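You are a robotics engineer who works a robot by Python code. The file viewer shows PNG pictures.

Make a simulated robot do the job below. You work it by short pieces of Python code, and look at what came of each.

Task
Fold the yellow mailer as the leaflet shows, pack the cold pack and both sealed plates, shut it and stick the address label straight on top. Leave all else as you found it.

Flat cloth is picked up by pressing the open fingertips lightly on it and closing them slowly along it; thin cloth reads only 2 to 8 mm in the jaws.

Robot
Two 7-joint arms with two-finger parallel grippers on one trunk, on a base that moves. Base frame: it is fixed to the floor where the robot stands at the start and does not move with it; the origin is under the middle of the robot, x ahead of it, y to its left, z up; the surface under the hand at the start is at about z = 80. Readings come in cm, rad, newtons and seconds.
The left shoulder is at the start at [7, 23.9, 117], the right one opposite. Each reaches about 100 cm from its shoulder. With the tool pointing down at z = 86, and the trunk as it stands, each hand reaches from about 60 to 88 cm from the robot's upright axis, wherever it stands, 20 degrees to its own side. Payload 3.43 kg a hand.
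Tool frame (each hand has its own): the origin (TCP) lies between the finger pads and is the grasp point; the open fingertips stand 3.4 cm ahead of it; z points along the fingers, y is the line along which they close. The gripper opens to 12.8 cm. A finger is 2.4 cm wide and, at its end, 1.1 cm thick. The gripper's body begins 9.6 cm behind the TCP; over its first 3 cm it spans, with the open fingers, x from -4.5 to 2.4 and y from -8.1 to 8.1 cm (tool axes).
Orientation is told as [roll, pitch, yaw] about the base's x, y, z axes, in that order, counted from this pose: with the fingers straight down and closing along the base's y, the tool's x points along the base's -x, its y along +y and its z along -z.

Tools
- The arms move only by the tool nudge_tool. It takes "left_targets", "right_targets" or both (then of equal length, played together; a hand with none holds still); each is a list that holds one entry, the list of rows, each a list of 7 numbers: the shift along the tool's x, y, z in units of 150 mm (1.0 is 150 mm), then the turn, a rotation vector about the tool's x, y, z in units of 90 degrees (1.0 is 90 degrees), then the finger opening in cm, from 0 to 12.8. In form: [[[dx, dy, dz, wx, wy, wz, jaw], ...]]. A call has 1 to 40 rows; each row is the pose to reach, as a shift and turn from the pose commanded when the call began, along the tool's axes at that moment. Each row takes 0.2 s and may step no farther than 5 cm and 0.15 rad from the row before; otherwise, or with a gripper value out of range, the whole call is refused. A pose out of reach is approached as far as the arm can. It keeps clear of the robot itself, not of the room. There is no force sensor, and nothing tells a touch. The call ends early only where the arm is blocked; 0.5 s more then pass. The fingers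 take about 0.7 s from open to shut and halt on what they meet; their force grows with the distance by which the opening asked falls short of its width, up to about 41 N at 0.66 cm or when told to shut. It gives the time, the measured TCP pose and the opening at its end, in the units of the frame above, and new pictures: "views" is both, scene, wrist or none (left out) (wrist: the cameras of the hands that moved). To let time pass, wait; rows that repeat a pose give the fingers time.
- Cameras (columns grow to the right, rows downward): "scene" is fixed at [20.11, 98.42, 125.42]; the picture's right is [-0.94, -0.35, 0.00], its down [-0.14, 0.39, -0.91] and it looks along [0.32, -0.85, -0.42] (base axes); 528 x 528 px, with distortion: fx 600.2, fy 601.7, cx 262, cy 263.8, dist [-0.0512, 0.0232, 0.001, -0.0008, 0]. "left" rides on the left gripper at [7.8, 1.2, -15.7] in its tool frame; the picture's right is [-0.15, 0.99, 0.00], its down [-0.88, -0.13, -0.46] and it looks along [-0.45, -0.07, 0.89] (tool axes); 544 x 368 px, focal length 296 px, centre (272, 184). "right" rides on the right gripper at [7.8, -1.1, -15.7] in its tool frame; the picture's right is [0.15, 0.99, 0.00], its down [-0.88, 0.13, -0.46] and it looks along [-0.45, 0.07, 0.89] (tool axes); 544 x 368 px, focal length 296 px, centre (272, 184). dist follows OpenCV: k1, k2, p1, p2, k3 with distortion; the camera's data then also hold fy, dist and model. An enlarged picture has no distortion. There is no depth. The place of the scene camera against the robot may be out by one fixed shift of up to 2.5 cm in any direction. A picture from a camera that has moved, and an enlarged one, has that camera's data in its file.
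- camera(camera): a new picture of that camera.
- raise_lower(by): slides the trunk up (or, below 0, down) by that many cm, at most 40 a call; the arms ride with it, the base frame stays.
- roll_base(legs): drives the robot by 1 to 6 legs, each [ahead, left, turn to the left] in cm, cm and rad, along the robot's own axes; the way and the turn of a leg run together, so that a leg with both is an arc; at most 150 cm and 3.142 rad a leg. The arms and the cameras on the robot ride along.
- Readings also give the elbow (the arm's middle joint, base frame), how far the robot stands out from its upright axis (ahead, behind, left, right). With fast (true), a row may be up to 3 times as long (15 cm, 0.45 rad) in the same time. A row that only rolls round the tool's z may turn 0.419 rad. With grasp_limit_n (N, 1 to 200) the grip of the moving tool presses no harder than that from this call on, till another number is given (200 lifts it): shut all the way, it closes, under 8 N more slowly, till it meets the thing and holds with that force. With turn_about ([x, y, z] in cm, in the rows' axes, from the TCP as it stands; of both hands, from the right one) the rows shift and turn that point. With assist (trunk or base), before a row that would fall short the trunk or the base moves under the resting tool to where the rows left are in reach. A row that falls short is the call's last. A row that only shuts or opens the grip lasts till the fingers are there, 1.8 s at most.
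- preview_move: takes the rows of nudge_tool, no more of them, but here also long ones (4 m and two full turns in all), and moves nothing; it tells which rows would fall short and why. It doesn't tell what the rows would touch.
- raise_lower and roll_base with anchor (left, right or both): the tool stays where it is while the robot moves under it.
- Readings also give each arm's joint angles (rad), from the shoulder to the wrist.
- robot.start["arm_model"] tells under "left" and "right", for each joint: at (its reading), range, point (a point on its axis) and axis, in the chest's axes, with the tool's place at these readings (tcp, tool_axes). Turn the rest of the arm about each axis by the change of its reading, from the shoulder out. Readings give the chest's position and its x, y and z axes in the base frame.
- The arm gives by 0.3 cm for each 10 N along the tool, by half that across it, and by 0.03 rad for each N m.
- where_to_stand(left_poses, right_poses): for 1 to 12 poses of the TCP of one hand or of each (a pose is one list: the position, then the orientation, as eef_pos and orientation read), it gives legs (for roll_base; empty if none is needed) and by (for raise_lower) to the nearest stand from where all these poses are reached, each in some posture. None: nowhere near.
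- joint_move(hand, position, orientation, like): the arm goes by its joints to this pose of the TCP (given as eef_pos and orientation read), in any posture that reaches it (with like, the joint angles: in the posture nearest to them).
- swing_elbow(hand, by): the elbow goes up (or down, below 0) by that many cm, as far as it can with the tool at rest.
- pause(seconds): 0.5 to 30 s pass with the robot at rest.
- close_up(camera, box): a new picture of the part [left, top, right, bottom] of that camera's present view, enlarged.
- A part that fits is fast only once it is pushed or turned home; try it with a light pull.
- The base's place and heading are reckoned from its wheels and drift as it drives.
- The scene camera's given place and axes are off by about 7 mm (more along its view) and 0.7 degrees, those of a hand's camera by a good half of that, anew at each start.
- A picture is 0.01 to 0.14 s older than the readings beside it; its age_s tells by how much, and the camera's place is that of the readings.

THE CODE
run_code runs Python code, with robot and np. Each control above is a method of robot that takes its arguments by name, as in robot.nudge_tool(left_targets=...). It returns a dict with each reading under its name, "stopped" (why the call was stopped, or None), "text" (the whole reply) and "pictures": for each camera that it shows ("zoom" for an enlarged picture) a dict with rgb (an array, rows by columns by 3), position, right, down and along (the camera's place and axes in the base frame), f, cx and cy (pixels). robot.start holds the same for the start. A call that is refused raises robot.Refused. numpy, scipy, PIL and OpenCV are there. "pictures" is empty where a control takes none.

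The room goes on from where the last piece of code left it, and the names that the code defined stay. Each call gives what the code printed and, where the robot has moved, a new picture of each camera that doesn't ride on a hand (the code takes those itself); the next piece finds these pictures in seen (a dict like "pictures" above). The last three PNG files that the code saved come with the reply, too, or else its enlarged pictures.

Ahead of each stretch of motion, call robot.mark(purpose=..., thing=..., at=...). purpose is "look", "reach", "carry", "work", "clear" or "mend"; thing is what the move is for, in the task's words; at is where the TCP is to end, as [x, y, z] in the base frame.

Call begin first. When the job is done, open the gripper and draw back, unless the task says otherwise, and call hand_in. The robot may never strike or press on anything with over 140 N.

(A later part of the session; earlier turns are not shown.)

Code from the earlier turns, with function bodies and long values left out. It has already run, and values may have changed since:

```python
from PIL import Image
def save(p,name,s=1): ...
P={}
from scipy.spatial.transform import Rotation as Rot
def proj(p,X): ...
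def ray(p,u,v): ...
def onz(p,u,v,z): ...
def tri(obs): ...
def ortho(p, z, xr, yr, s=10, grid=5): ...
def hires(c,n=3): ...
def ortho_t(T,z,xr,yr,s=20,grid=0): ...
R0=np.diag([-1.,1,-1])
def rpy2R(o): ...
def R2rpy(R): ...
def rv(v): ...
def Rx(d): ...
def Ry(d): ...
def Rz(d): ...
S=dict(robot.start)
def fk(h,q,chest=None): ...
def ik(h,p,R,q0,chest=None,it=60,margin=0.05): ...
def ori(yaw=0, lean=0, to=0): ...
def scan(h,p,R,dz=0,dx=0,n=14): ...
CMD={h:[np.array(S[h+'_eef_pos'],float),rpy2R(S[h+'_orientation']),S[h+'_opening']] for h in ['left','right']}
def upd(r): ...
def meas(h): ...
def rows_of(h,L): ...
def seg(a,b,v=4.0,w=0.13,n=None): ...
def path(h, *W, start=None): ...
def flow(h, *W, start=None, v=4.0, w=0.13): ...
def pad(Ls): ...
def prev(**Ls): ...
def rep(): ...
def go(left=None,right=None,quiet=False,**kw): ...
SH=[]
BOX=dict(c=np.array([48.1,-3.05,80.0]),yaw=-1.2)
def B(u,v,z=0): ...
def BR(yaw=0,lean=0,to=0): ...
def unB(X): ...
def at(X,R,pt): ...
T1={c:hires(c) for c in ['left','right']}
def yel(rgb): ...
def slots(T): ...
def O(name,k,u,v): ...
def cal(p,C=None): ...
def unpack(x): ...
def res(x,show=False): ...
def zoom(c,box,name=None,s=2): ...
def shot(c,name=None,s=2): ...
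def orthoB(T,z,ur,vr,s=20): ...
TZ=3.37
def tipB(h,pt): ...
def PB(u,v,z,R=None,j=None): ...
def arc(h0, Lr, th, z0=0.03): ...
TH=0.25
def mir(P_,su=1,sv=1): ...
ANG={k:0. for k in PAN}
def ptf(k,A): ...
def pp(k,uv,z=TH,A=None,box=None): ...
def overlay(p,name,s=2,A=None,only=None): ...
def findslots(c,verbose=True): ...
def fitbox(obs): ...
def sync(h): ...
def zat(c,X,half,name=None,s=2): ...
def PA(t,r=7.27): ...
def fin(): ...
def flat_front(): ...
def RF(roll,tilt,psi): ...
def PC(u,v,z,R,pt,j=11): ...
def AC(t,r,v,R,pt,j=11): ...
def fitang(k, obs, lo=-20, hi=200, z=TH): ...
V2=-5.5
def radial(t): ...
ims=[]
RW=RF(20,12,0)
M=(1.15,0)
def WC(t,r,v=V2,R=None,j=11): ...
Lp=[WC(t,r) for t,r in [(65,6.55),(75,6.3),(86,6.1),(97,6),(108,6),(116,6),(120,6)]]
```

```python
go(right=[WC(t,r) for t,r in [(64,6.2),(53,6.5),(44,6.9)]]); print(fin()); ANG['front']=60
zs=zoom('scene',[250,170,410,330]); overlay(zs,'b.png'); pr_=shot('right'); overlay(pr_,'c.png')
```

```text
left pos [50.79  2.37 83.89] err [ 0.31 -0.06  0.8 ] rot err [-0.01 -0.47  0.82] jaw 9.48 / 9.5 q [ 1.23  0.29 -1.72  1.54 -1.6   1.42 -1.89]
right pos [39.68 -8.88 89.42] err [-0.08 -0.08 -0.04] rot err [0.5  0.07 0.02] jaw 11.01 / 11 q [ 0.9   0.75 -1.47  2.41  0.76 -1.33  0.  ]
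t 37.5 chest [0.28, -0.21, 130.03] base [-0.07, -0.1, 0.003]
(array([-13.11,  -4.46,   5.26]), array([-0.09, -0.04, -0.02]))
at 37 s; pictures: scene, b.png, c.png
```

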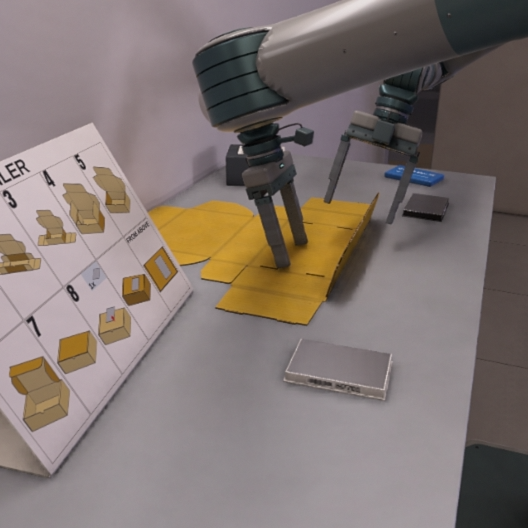

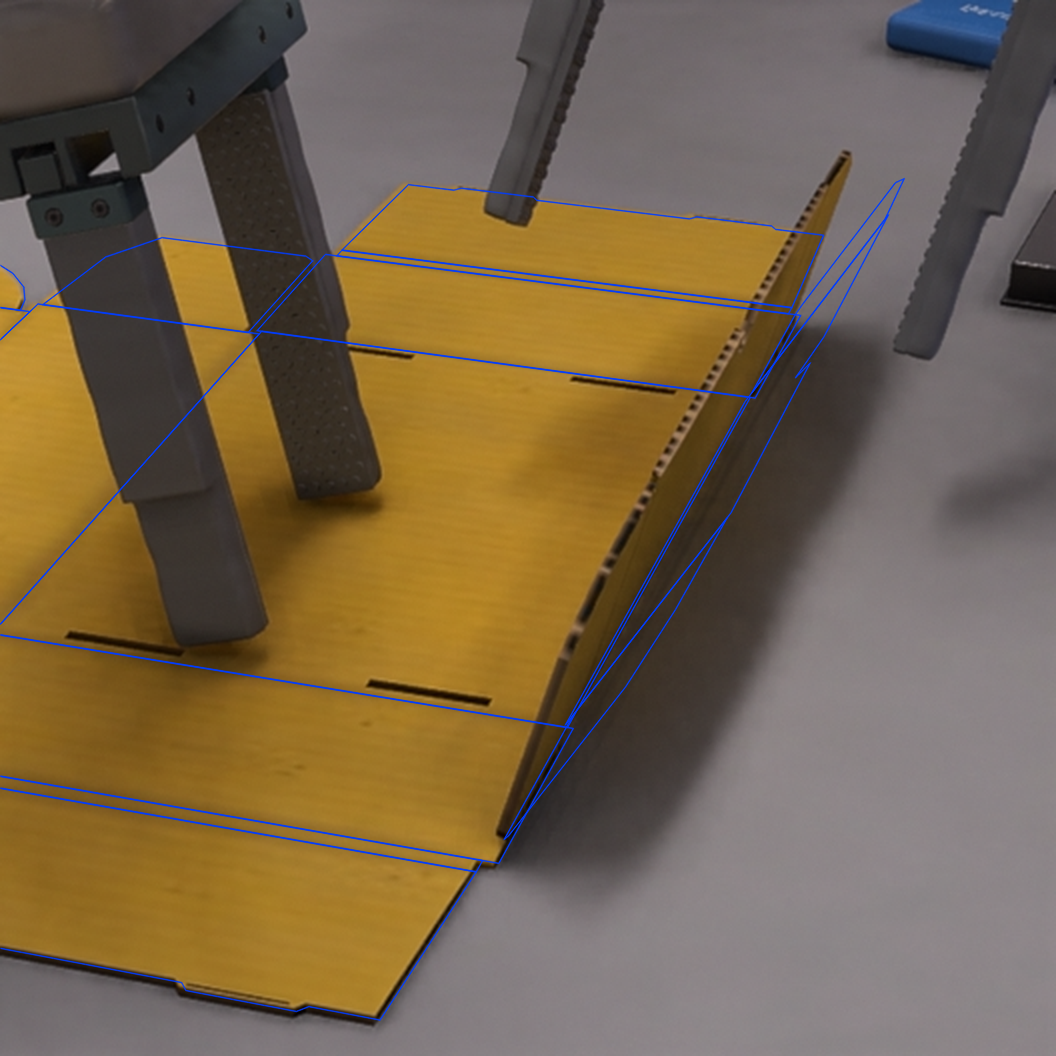

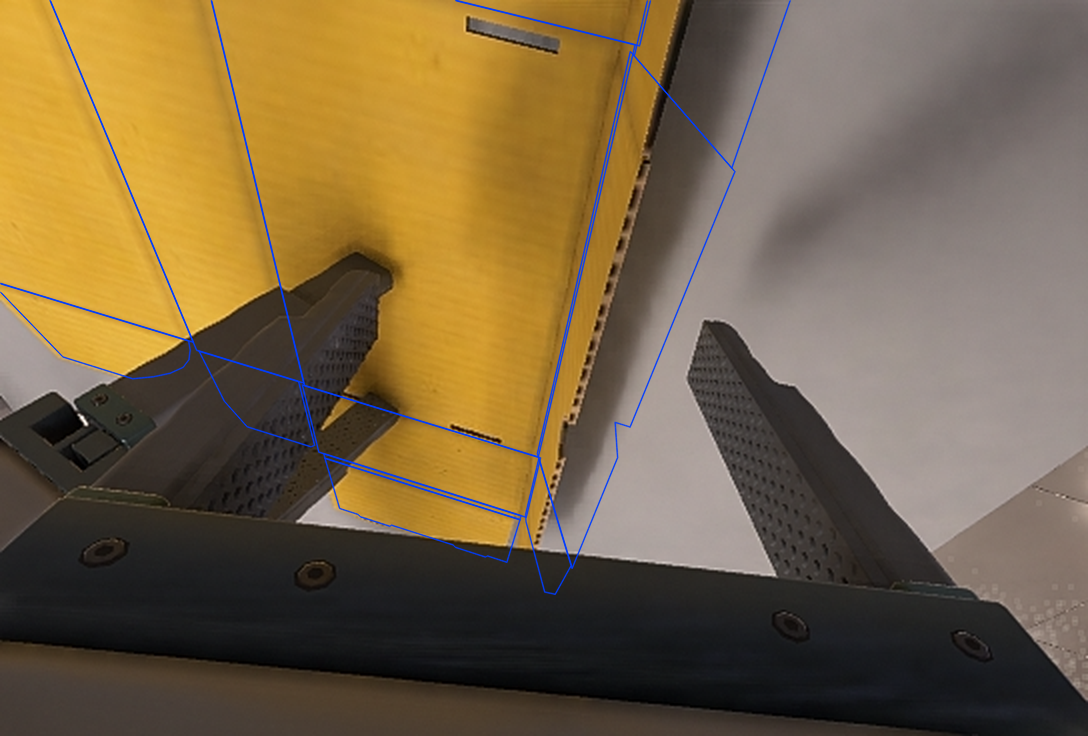

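```python
fitang('front',[(pr_,(-15.42,-11.8),(641,156)),(zs,(-13.7,19.3),(560,657)),(zs,(-13.7,-19.3),(845,151))],40,130)
Lp=[WC(t,r) for t,r in [(58,6.4),(74,6.1),(88,6),(102,6),(115,6),(127,6),(135,6),(139,6)]]
robot.mark(purpose='work',thing='front wall of the mailer',at=[float(x) for x in Lp[-1][0]])
if prev(right=Lp):
    go(right=Lp,quiet=True); print(fin()); ANG['front']=138
    za=zoom('scene',[250,170,410,330]); overlay(za,'a.png')
    go(right=[WC(t,r) for t,r in [(128,6),(114,6),(100,6),(86,6.2),(78,6.8)]]); print(fin()); ANG['front']=90
    zs=zoom('scene',[250,170,410,330]); overlay(zs,'b.png'); pr_=shot('right'); overlay(pr_,'c.png')
```

```text
front 78.0 [array([3.89, 7.79]), array([-4.9 , -5.15]), array([-1.91,  6.79])]
preview 8 every row is in reach
(array([-3.68, -4.48,  4.93]), array([-0.16, -0.06,  0.31]))
left pos [50.79  2.37 83.89] err [ 0.31 -0.06  0.8 ] rot err [-0.11 -0.35  0.8 ] jaw 9.48 / 9.5 q [ 1.23  0.29 -1.72  1.54 -1.6   1.42 -1.89]
right pos [43.35 -8.94 91.35] err [ 0.08 -0.17 -0.03] rot err [0.15 0.2  0.14] jaw 11.02 / 11 q [ 0.96  0.74 -1.43  2.35  0.87 -1.32 -0.06]
t 41.0 chest [0.31, -0.21, 130.03] base [-0.07, -0.1, 0.003]
(array([-9.45, -4.59,  7.2 ]), array([ 0.05, -0.17, -0.01]))
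at 41 s; pictures: scene, a.png, b.png, c.png
```

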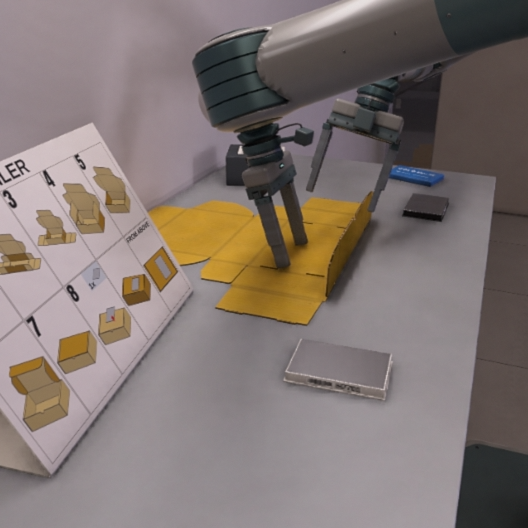

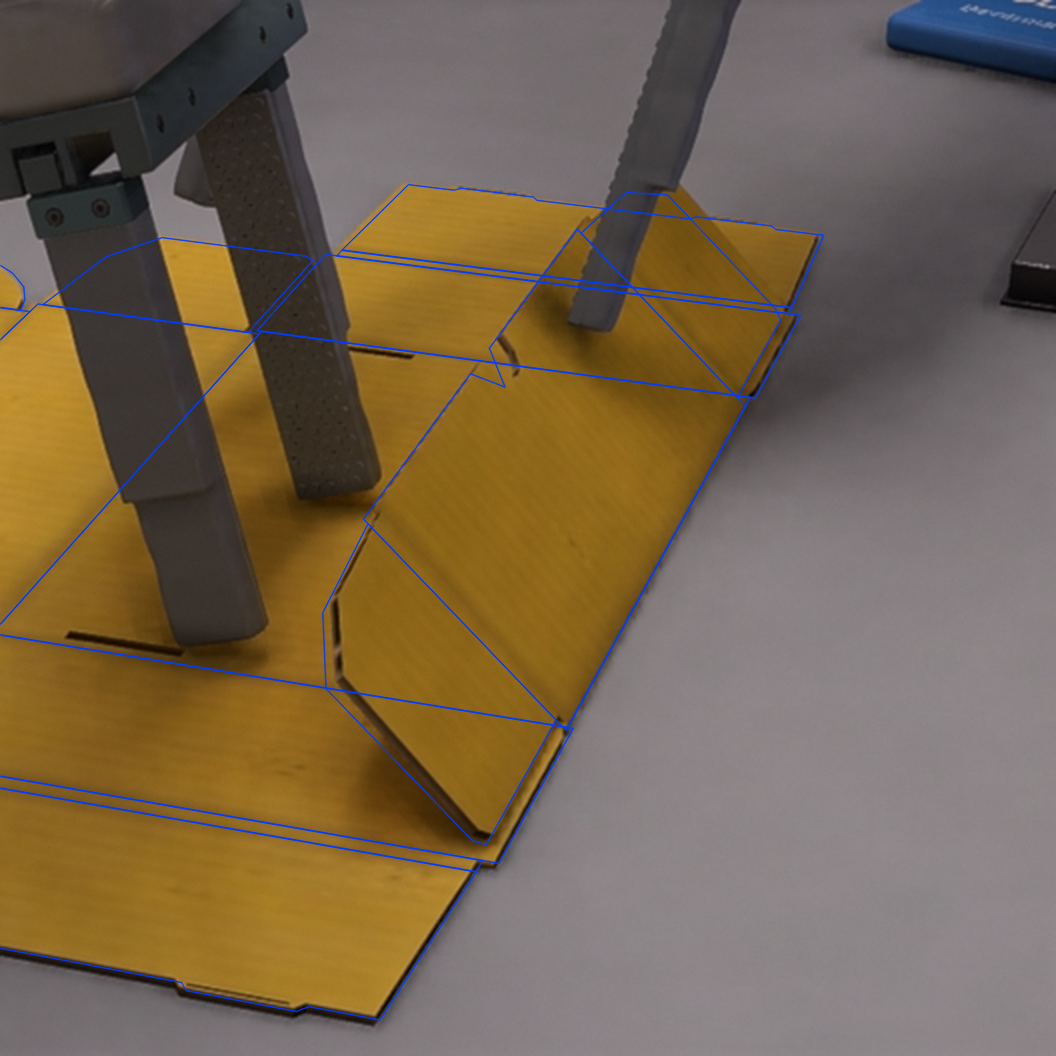

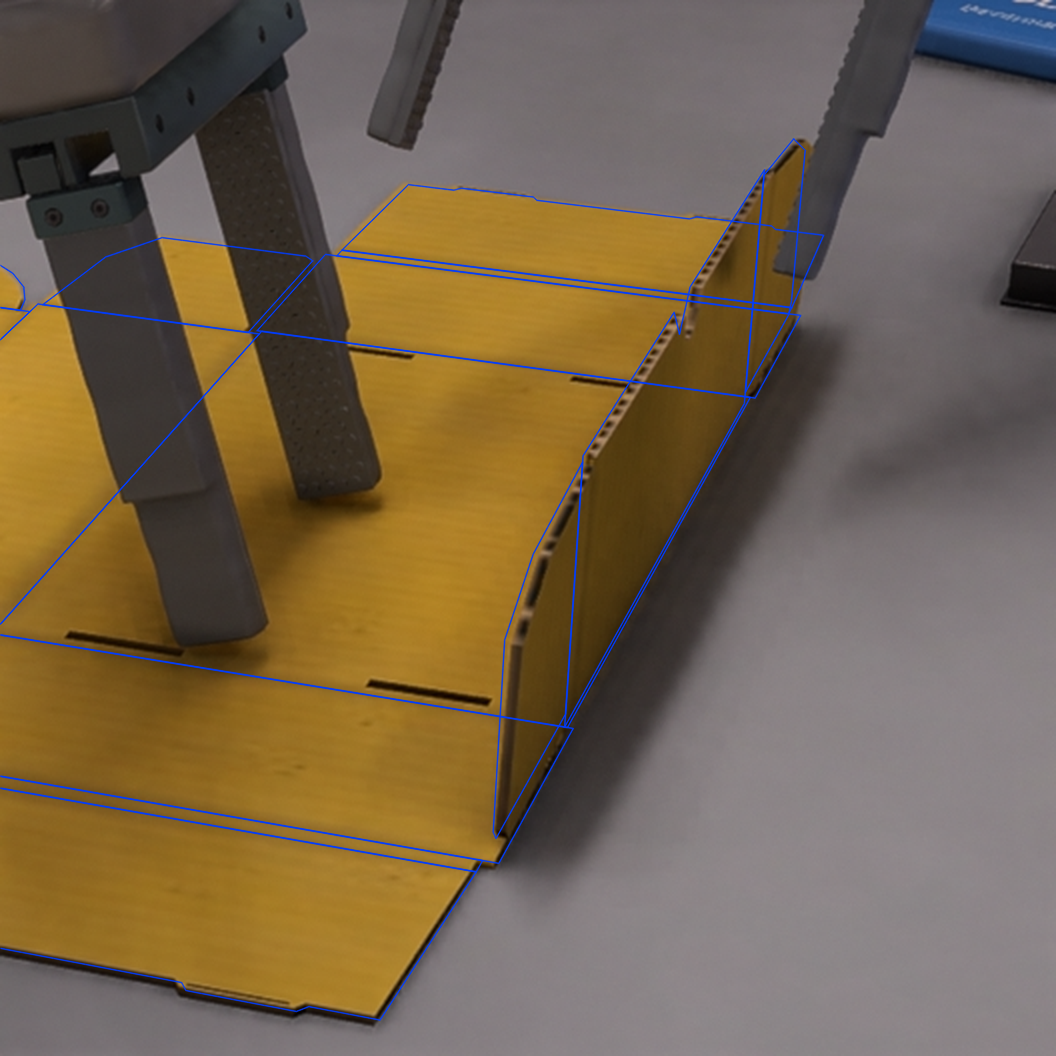

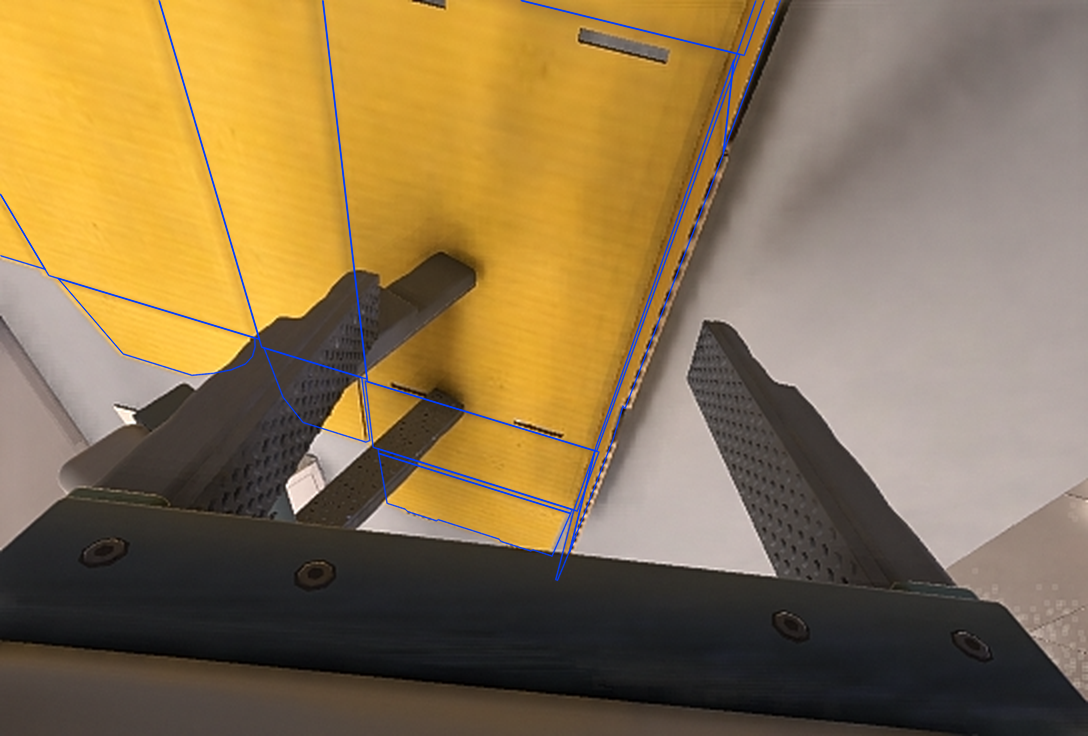

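```python
ANG['front']=89.5
zc=np.array([0,0,1.])
def lean(d,deg): d=np.r_[d[:2],0]; return rv(np.cross(zc,d/np.linalg.norm(d))*np.radians(deg))
class Edge:
    # one pad against an edge: n = push direction, e = side to which the hand rolls, yaw = tool yaw (box frame)
    def __init__(s,n,e,yaw):
        s.n=np.r_[n,0]/np.linalg.norm(n); s.e=np.r_[e,0]/np.linalg.norm(e); s.yaw=yaw; Q=Rz(yaw)@R0
        s.sB=-np.sign(Q[:,1]@s.n); s.sx=np.sign(Q[:,0]@s.e); s.sl=np.sign(np.cross(zc,-s.e)@s.n)
    def R(s,roll,tilt,lead=0): return Rz(BOX['yaw'])@lean(-s.n,tilt)@lean(s.e,roll)@Rz(s.yaw+s.sl*lead)@R0
    def pt(s,c,j,up=0): return np.array([s.sx*c*1.15,s.sB*j/2,TZ-up])
    def P(s,X,roll,tilt,lead,c,j=11,up=0):
        R=s.R(roll,tilt,lead); return (at(B(*X),R,s.pt(c,j,up)),R,j)
    def where(s,h,c,up=0):
        p,R,j=meas(h); a=unB(p+R@s.pt(c,j,up)); return a,a-unB(CMD[h][0]+CMD[h][1]@s.pt(c,CMD[h][2],up))
def hold(u,v,z,R,j):
    # TCP with the lowest fingertip corner at height z and the middle of the tips over (u,v)
    cs=np.array([[sx*1.15,sy*(j/2+.8),TZ] for sx in(1,-1) for sy in(1,-1)])@R.T
    p=at(B(u,v,0),R,[0,0,TZ]); p[2]=BOX['c'][2]+z-cs[:,2].min(); return (p,R,j)
EL=Edge((-.95,.311),(-.311,-.95),71.9)
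X0=np.array([30.03,-11.72,0])
RH=BR(0,14,180)
sync('right')
Rr=flow('right',(CMD['right'][0]+[-.3,-2,4],CMD['right'][1],11),EL.P((12,-19,11),10,0,0,-1),EL.P(X0+[.3,-.3,6],2,2,4,-1),EL.P(X0-.7*EL.n+[0,0,2],0,2.2,6,-1))
CMD['left'][0]=CMD['left'][0]+[.1,0,0]
l0=tuple(CMD['left'])
L=[l0]*4+flow('left',(l0[0]+[0,0,1.8],l0[1],9.5),hold(.5,1.2,1.5,RH,9.5),hold(0,1,1.0,RH,9.5),v=2)
print(len(L),len(Rr))
robot.mark(purpose='reach',thing='back wall of the mailer',at=[float(x) for x in Rr[-1][0]])
if prev(left=L,right=Rr):
    go(left=L,right=Rr); print(EL.where('right',-1))
    fitbox(findslots('left')); overlay(shot('right'),'a.png'); overlay(shot('left'),'b.png')
```

```text
10 12
preview 12 every row is in reach
left pos [47.08 -2.29 84.35] err [-0.11 -0.12 -0.13] rot err [0.17 0.14 0.02] jaw 9.49 / 9.5 q [ 1.25  0.22 -1.87  1.97 -2.25  1.45 -1.25]
right pos [ 73.52 -14.91  85.63] err [0.22 0.02 0.13] rot err [ 0.05 -0.02 -0.05] jaw 11.02 / 11.0 q [ 1.21  0.31 -1.42  1.    1.29 -1.44 -0.68]
t 44.3 chest [0.62, 0.01, 129.69] base [-0.07, -0.1, 0.003]
(array([ 30.92, -11.92,   2.13]), array([0.23, 0.01, 0.13]))
Traceback (most recent call last):
  File "code39", line 32, in <module>
    fitbox(findslots('left')); overlay(shot('right'),'a.png'); overlay(shot('left'),'b.png')
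    ~~~~~~^^^^^^^^^^^^^^^^^^^
  File "code26", line 24, in fitbox
    s=least_squares(f,np.r_[BOX['c'][:2],BOX['yaw']]); print('box',s.x,'res',s.fun); BOX['c'][:2]=s.x[:2]; BOX['yaw']=s.x[2]
  File "code26", line 23, in <lambda>
    f=lambda x: np.concatenate([x[:2]+(Rz(x[2])@np.r_[uv,0])[:2]-X for uv,X in obs])
                ~~~~~~~~~~~~~~^^^^^^^^^^^^^^^^^^^^^^^^^^^^^^^^^^^^^^^^^^^^^^^^^^^^^^
ValueError: need at least one array to concatenate
at 44 s; pictures: scene, 208_zoom.png, 209_zoom.png, 210_zoom.png
```

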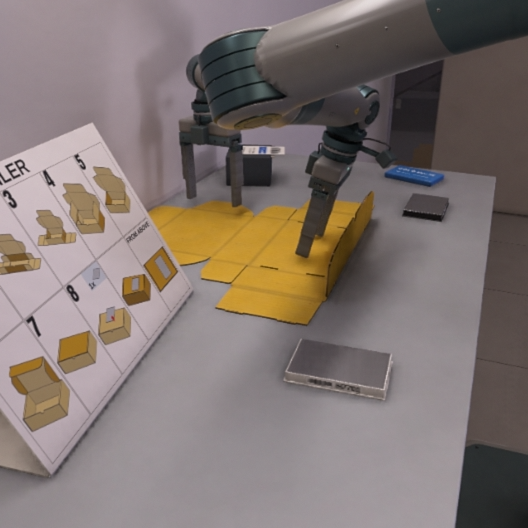

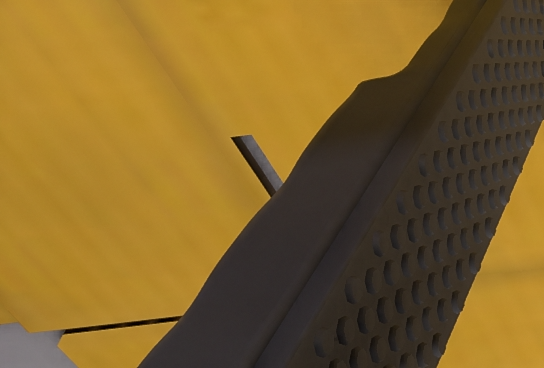

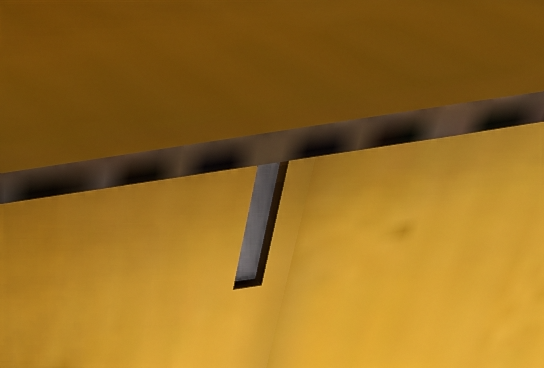

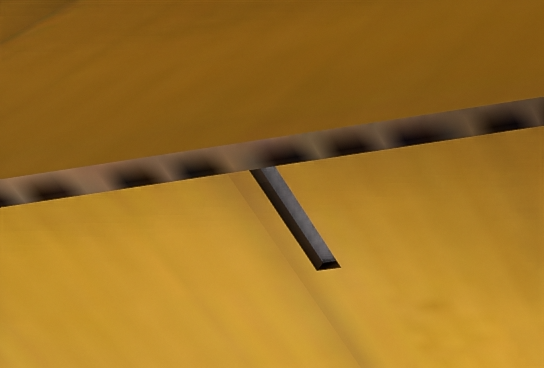

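```python
pr_=shot('right'); overlay(pr_,'a.png'); overlay(shot('left'),'b.png'); overlay(zoom('scene',[140,160,280,300]),'c.png')
```

```text
at 44 s; pictures: a.png, b.png, c.png
```

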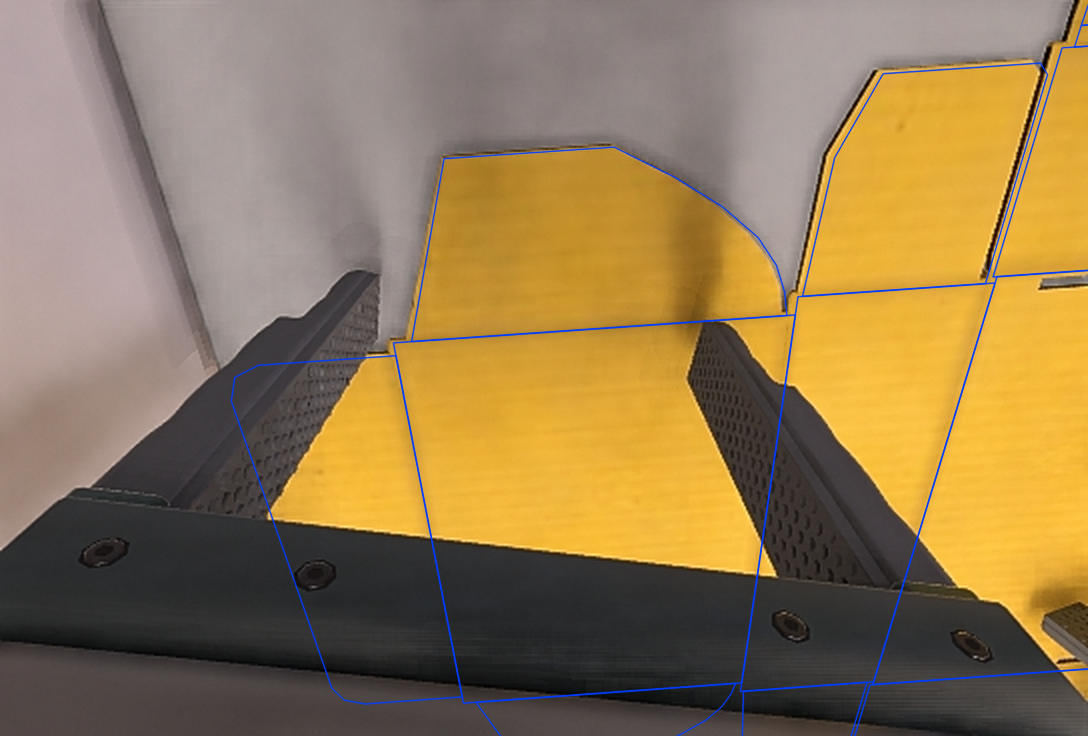

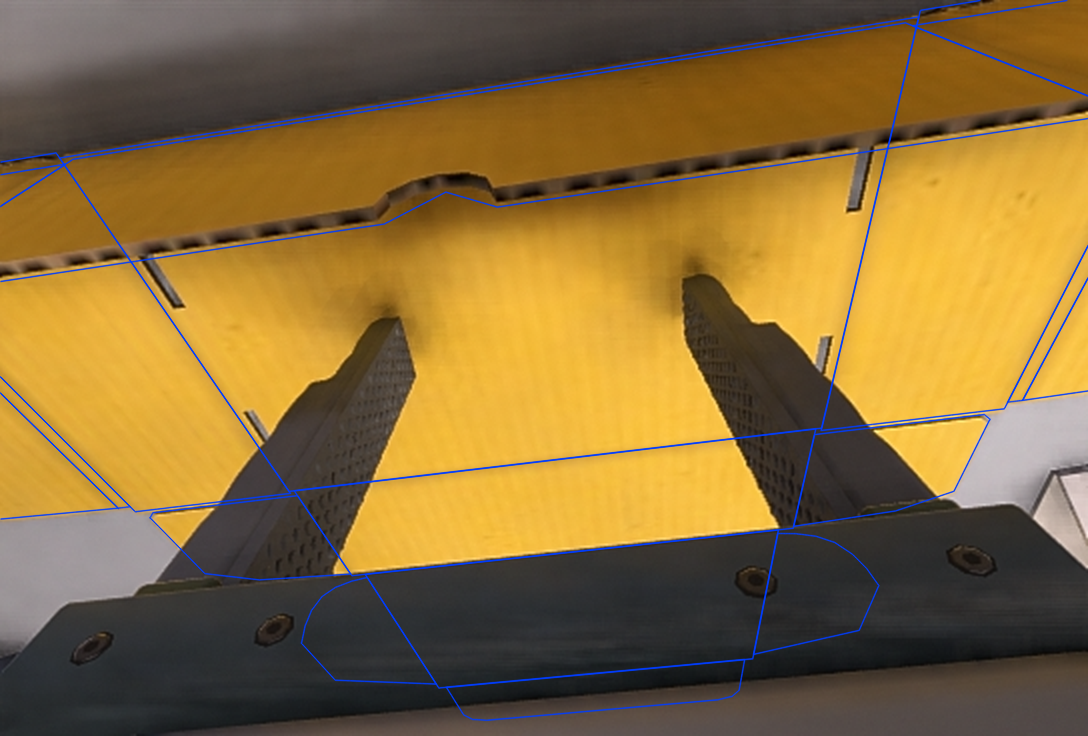

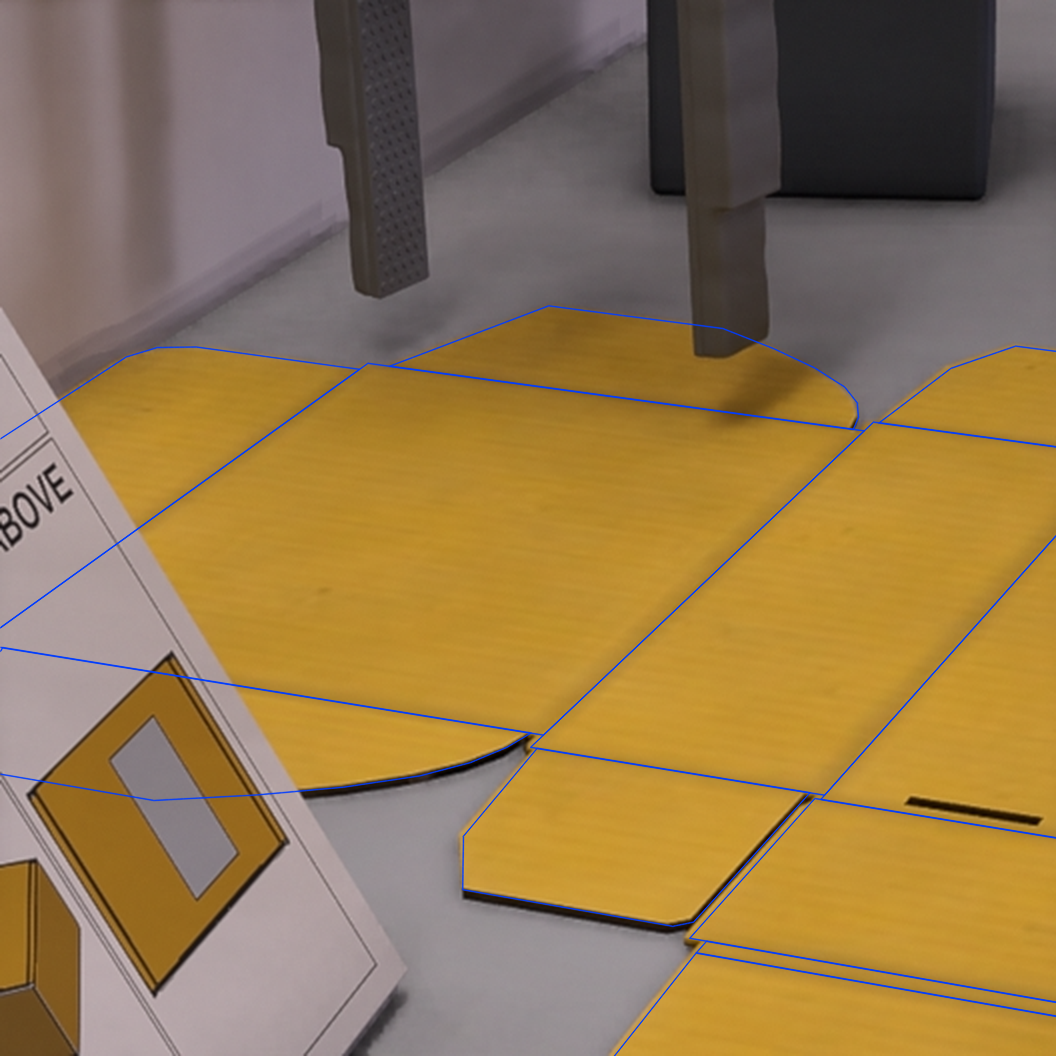

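```python
sync('left'); sync('right')
robot.mark(purpose='reach',thing='back wall of the mailer',at=[float(x) for x in EL.P(X0,0,2.2,6,-1)[0]])
go(left=path('left',hold(0,1,.45-.75,RH,9.5)+(.45,)),right=path('right',EL.P(X0-.8*EL.n+[0,0,.7],0,2.2,6,-1)+(.5,)))
sync('right')
go(right=[EL.P(X0+d*EL.n+[0,0,z],0,2.2,6,-1) for d,z in [(-.7,.3),(-.5,.1),(-.3,.07),(-.12,.07),(.05,.07)]])
print(EL.where('right',-1))
zat('scene',B(30,-12.5,1),15,'a.png'); zat('right',B(29.6,-12.8,0.2),50,'b.png')
```

```text
left pos [47.22 -2.11 83.72] err [0.03 0.06 0.54] rot err [-0.17  0.02 -0.18] jaw 9.48 / 9.5 q [ 1.24  0.22 -1.87  1.96 -2.27  1.44 -1.26]
right pos [ 73.25 -14.79  84.17] err [-0.15  0.17 -0.03] rot err [-0.03 -0.12  0.  ] jaw 11.02 / 11.0 q [ 1.2   0.3  -1.45  0.97  1.3  -1.4  -0.69]
t 45.6 chest [0.38, 0.07, 130.02] base [-0.07, -0.1, 0.003]
left pos [47.22 -2.11 83.72] err [0.03 0.06 0.54] rot err [-0.17  0.02 -0.18] jaw 9.48 / 9.5 q [ 1.24  0.22 -1.87  1.96 -2.27  1.44 -1.26]
right pos [ 72.75 -14.9   83.62] err [ 0.16 -0.2   0.05] rot err [-0.21 -0.44  0.06] jaw 11.05 / 11 q [ 1.19  0.31 -1.45  1.    1.29 -1.4  -0.67]
t 46.8 chest [0.38, 0.07, 130.01] base [-0.07, -0.1, 0.003]
(array([ 30.19, -11.92,   0.16]), array([ 0.21, -0.21,  0.09]))
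at 47 s; pictures: scene, a.png, b.png
```

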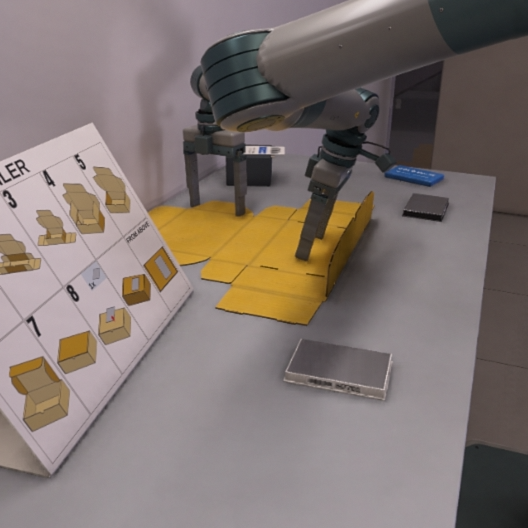

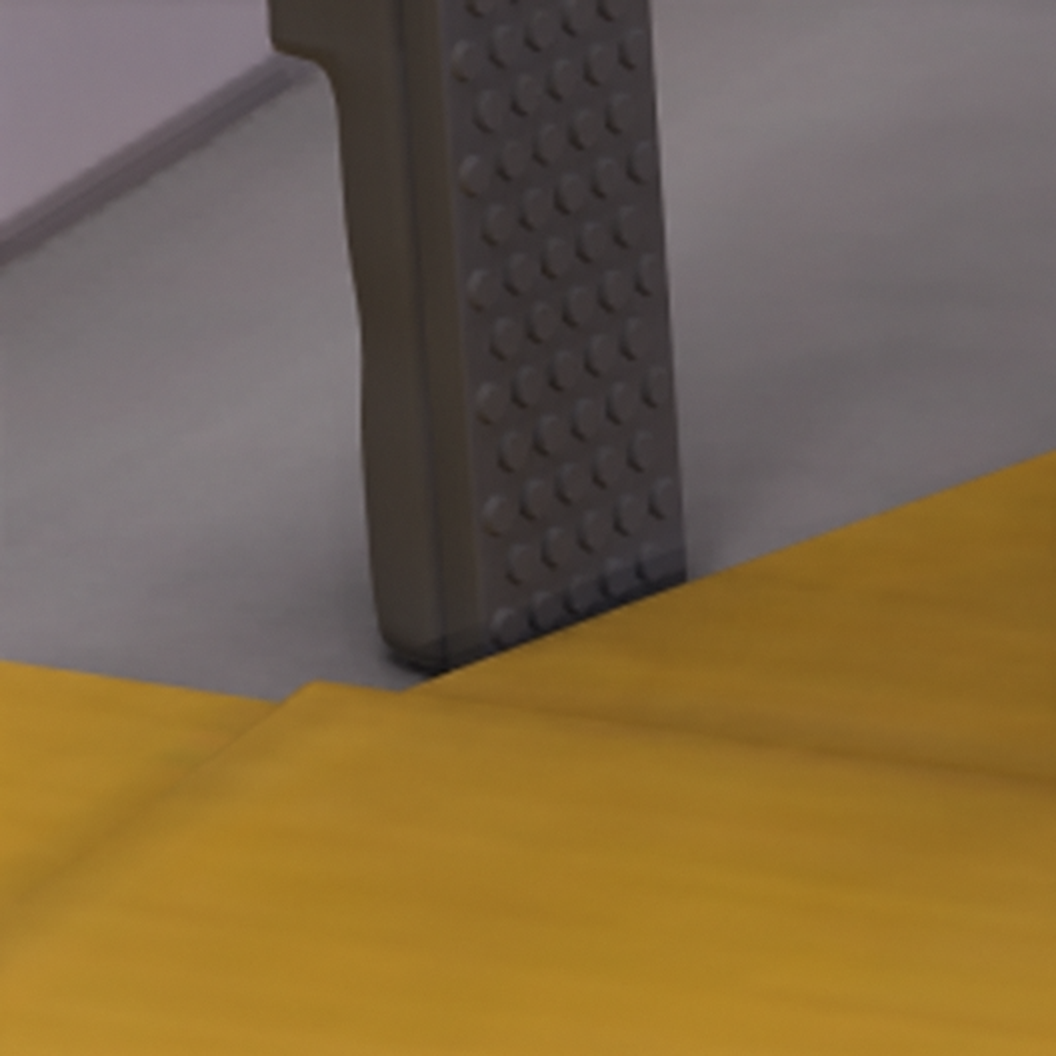

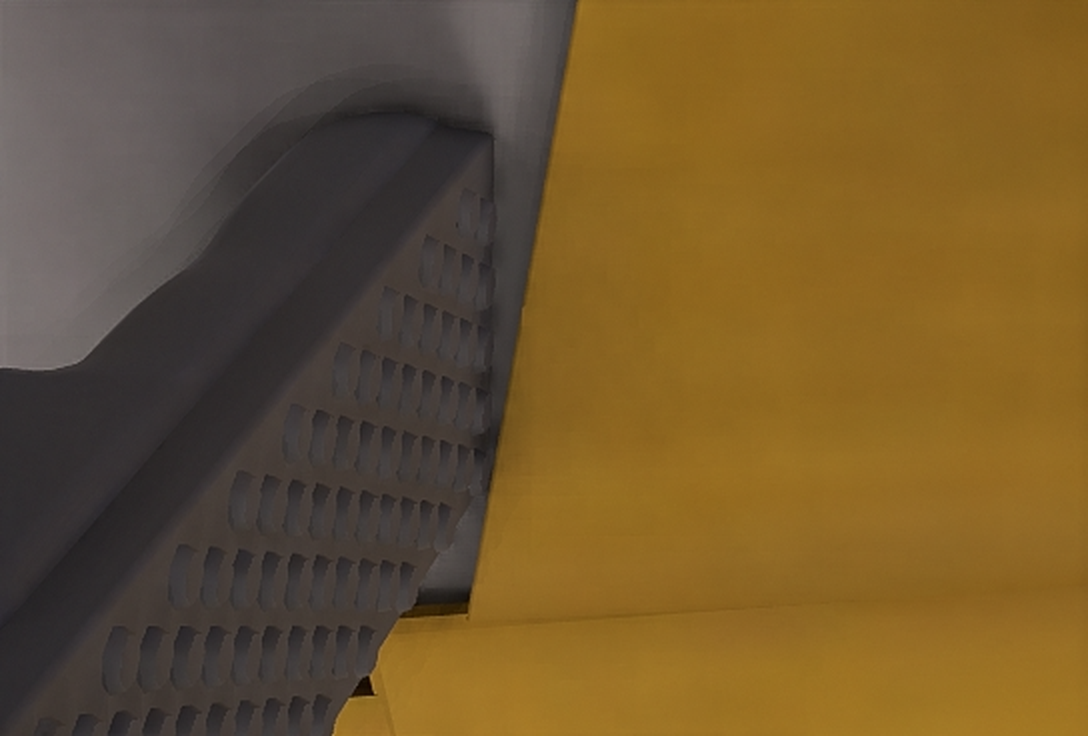

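```python
robot.mark(purpose='work',thing='back wall of the mailer',at=[float(x) for x in EL.P(X0+[0,0,1.2],20,2.2,6,-1)[0]])
go(right=[EL.P(X0+d*EL.n+[0,0,z],ro,2.2,6,-1) for d,z,ro in [(.15,.07,0),(.25,.1,0),(.27,.4,5),(.28,.8,12),(.3,1.2,20)]])
print(EL.where('right',-1),EL.where('right',1))
zat('scene',B(30,-12.5,1),15,'a.png'); zat('right',B(29.6,-12.8,1),50,'b.png')
```

```text
left pos [47.18 -2.1  83.72] err [-0.01  0.07  0.54] rot err [-0.17  0.08 -0.12] jaw 9.49 / 9.5 q [ 1.24  0.22 -1.87  1.96 -2.26  1.44 -1.26]
right pos [ 72.03 -15.87  83.92] err [ 0.03 -0.25  0.01] rot err [-0.17  0.07 -0.21] jaw 10.99 / 11 q [ 1.07  0.49 -1.28  1.18  1.4  -1.18 -0.77]
t 49.0 chest [0.34, 0.04, 130.0] base [-0.07, -0.1, 0.003]
(array([ 29.76, -11.91,   1.2 ]), array([ 0.02, -0.28, -0.  ])) (array([ 29.29, -14.02,   0.41]), array([ 0.01, -0.28,  0.01]))
at 49 s; pictures: scene, a.png, b.png
```

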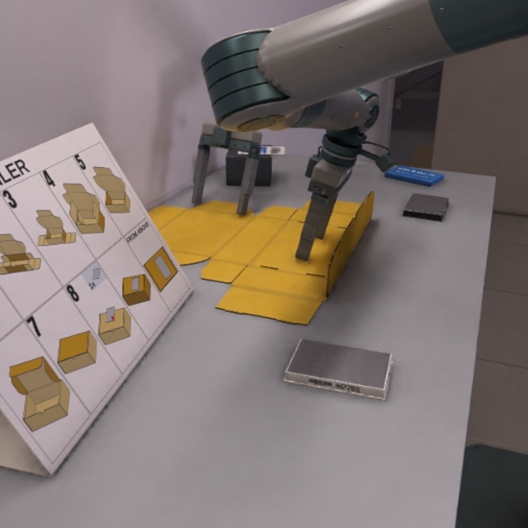

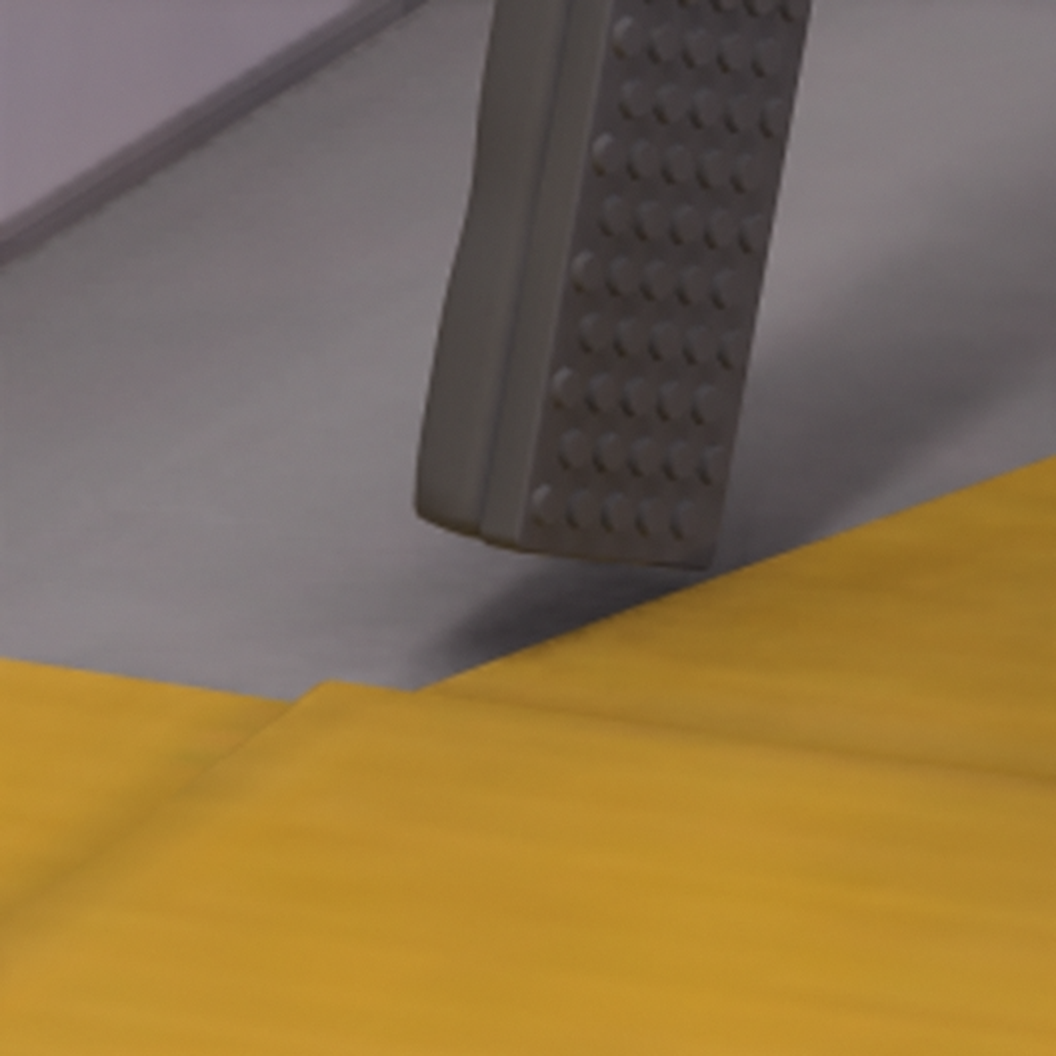

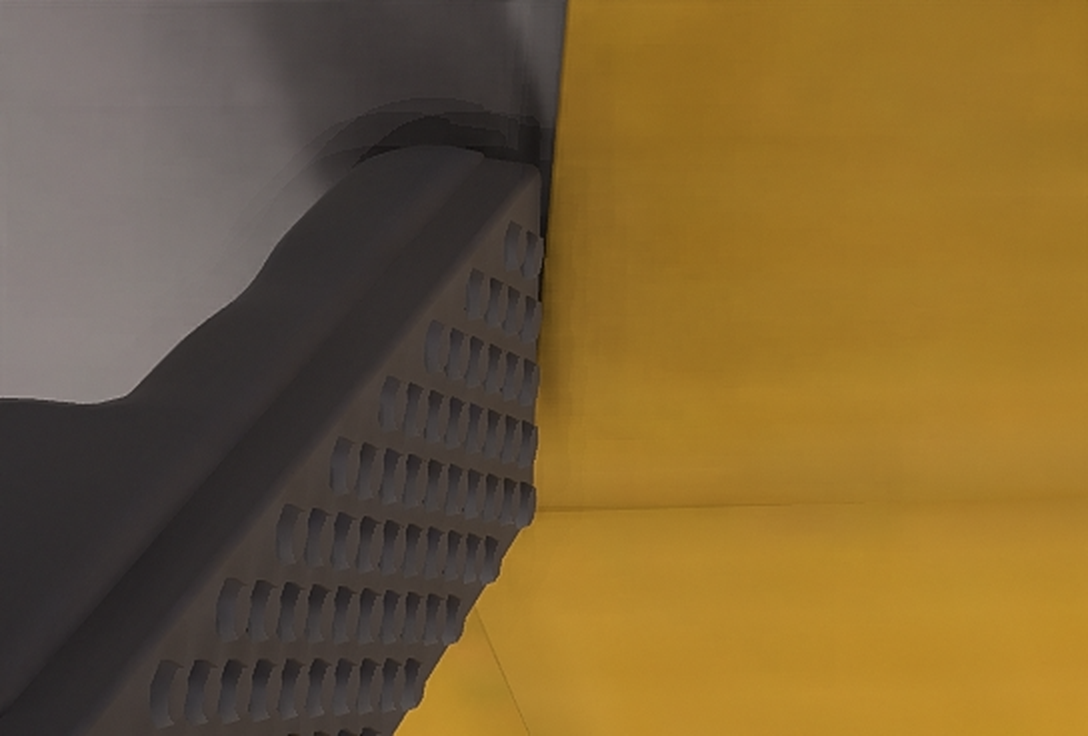

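```python
for c in ['right','left']:
    last=None
    for p in [cal(P[c])]+[cal(T1[c][0])]+SH:
        if p['cam']==c and 'tool' in p:
            tp,tR,j=p['tool']
            if last is not None and np.allclose(tp,last): continue
            last=tp; A=tR.T@np.array([p['right'],p['down'],p['along']]).T
            print(c,tp,tR.T@(p['position']-tp),np.degrees(Rot.from_matrix(A).as_euler('xyz')))
```

```text
right [ 37.55 -47.15 107.69] [  8.07  -1.01 -15.7 ] [-26.83  -0.16  81.42]
right [ 36.18 -10.7   90.45] [  8.19  -1.   -15.69] [-26.82  -0.02  81.28]
right [40.56 -9.92 89.48] [  7.95  -1.06 -15.75] [-26.71  -0.04  81.42]
right [40.5  -7.51 88.86] [  7.97  -1.07 -15.76] [-26.65  -0.02  81.36]
right [38.51 -7.72 85.73] [  8.1   -1.21 -15.8 ] [-26.77  -0.14  81.45]
right [37.93 -8.58 84.52] [  8.15  -1.26 -15.59] [-26.81   0.03  81.4 ]
right [40.9  -8.54 90.36] [  8.11  -1.12 -15.72] [-26.88   0.03  81.35]
right [43.18 -8.92 90.54] [  7.96  -1.13 -15.73] [-26.83  -0.01  81.41]
right [39.68 -8.88 89.42] [  8.03  -1.42 -15.73] [-26.74  -0.    81.4 ]
right [43.35 -8.94 91.35] [  8.04  -1.15 -15.69] [-26.87  -0.2   81.42]
right [ 73.52 -14.91  85.63] [  8.1   -1.12 -15.52] [-26.6   -0.01  81.27]
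right [ 72.75 -14.9   83.62] [  8.22  -1.02 -15.63] [-26.86   0.07  81.43]
right [ 72.03 -15.87  83.92] [  7.96  -1.1  -15.69] [-26.87  -0.01  81.45]
left [ 51.82  -6.06 101.99] [  8.07   1.3  -15.64] [-27.07  -0.37  98.31]
left [51.05  2.36 93.3 ] [  8.07   1.31 -15.72] [-26.84  -0.17  98.37]
left [50.49  2.43 83.95] [  7.95   1.19 -15.55] [-27.08  -0.13  98.32]
left [50.72  2.37 83.92] [  8.25   1.25 -15.45] [-27.07  -0.32  98.26]
left [50.75  2.36 83.91] [  8.25   1.25 -15.46] [-27.03  -0.35  98.22]
left [47.08 -2.29 84.35] [  8.     1.41 -15.61] [-26.93  -0.39  98.38]
at 49 s; pictures: none, as the robot has not moved
```

```python
z=zat('right',B(28.8,-15,0.25),70,'a.png')
Y=yel(z['rgb']); E=[]
for row in range(0,368,6):
    k=np.nonzero(Y[row]>.25)[0]
    if len(k) and k[0]>5:
        X=unB(onz(z,k[0],row+.5,BOX['c'][2]+TH))
        if -17.2<X[1]<-14.5: E.append(X[:2])
E=np.array(E); c=np.polyfit(E[:,1],E[:,0],1); print(len(E),c,np.degrees(np.arctan(c[0])),np.polyval(c,[-11.72,-13.9]))
```

```text
25 [ 0.36 34.43] 19.802157684261484 [30.21 29.42]
at 49 s; pictures: a.png
```

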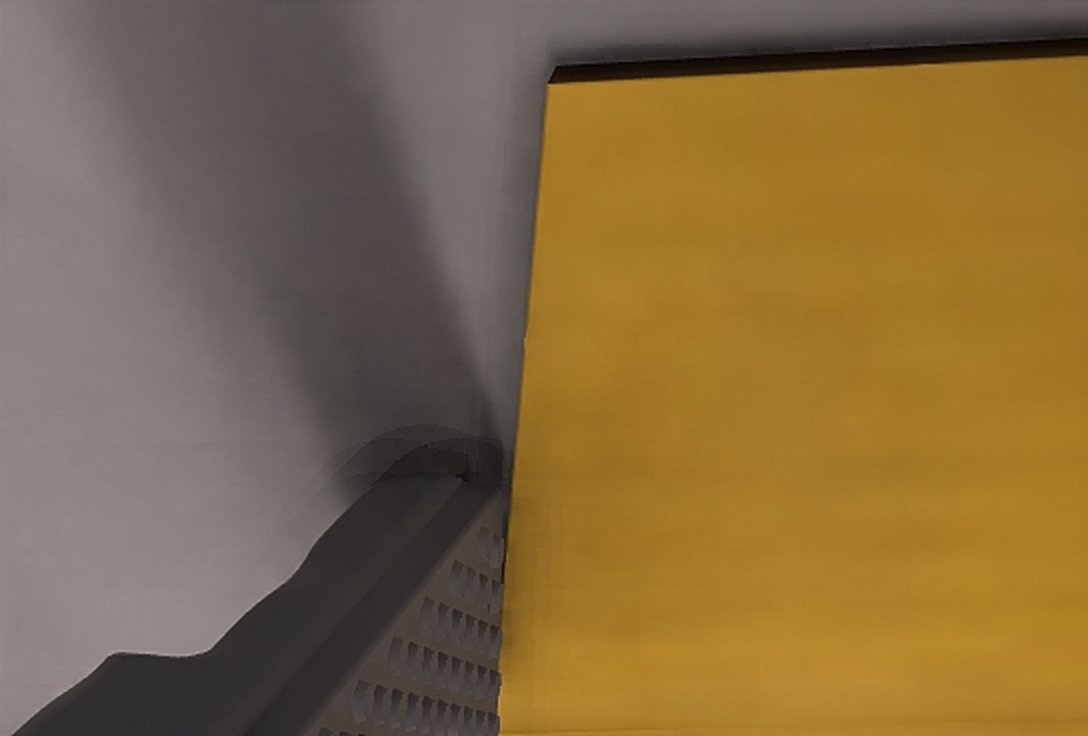

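```python
EL=Edge((-.941,.339),(-.339,-.941),70.2)
X2=np.array([29.34,-13.75,0])
Rr=[EL.P(X2+d*EL.n+[0,0,z],ro,2.2,ld,1) for d,z,ro,ld in [(-.4,.45,13,4),(-.6,.4,6,2),(-.6,.25,0,1),(-.4,-.12,0,1),(-.15,-.15,0,1),(.08,-.15,0,1),(.27,-.12,0,1),(.3,-.08,4,1),(.3,-.05,9,1),(.3,0,15,0),(.3,.1,20,-1)]]
Rr+=[EL.P(X2+d*EL.n+[0,0,z],20,ti,-3,1) for d,z,ti in [(.31,.5,4),(.35,1.2,6),(.42,2.0,6)]]
robot.mark(purpose='mend',thing='back wall of the mailer',at=[float(x) for x in Rr[-1][0]])
go(right=Rr)
print(EL.where('right',1))
zat('scene',B(30,-12.5,1.5),15,'a.png'); zat('right',B(29.6,-12.8,2),50,'b.png')
```

```text
left pos [47.17 -2.11 83.72] err [-0.02  0.06  0.54] rot err [-0.06  0.08 -0.21] jaw 9.49 / 9.5 q [ 1.24  0.22 -1.87  1.96 -2.26  1.44 -1.26]
right pos [ 72.54 -15.11  86.17] err [ 0.15 -0.4   0.03] rot err [-0.22 -0.37 -0.23] jaw 11.07 / 11 q [ 1.1   0.47 -1.26  1.15  1.44 -1.25 -0.58]
t 52.3 chest [0.4, -0.09, 129.89] base [-0.07, -0.1, 0.003]
(array([ 29.15, -14.06,   2.07]), array([ 0.2 , -0.45,  0.07]))
at 52 s; pictures: scene, a.png, b.png
```

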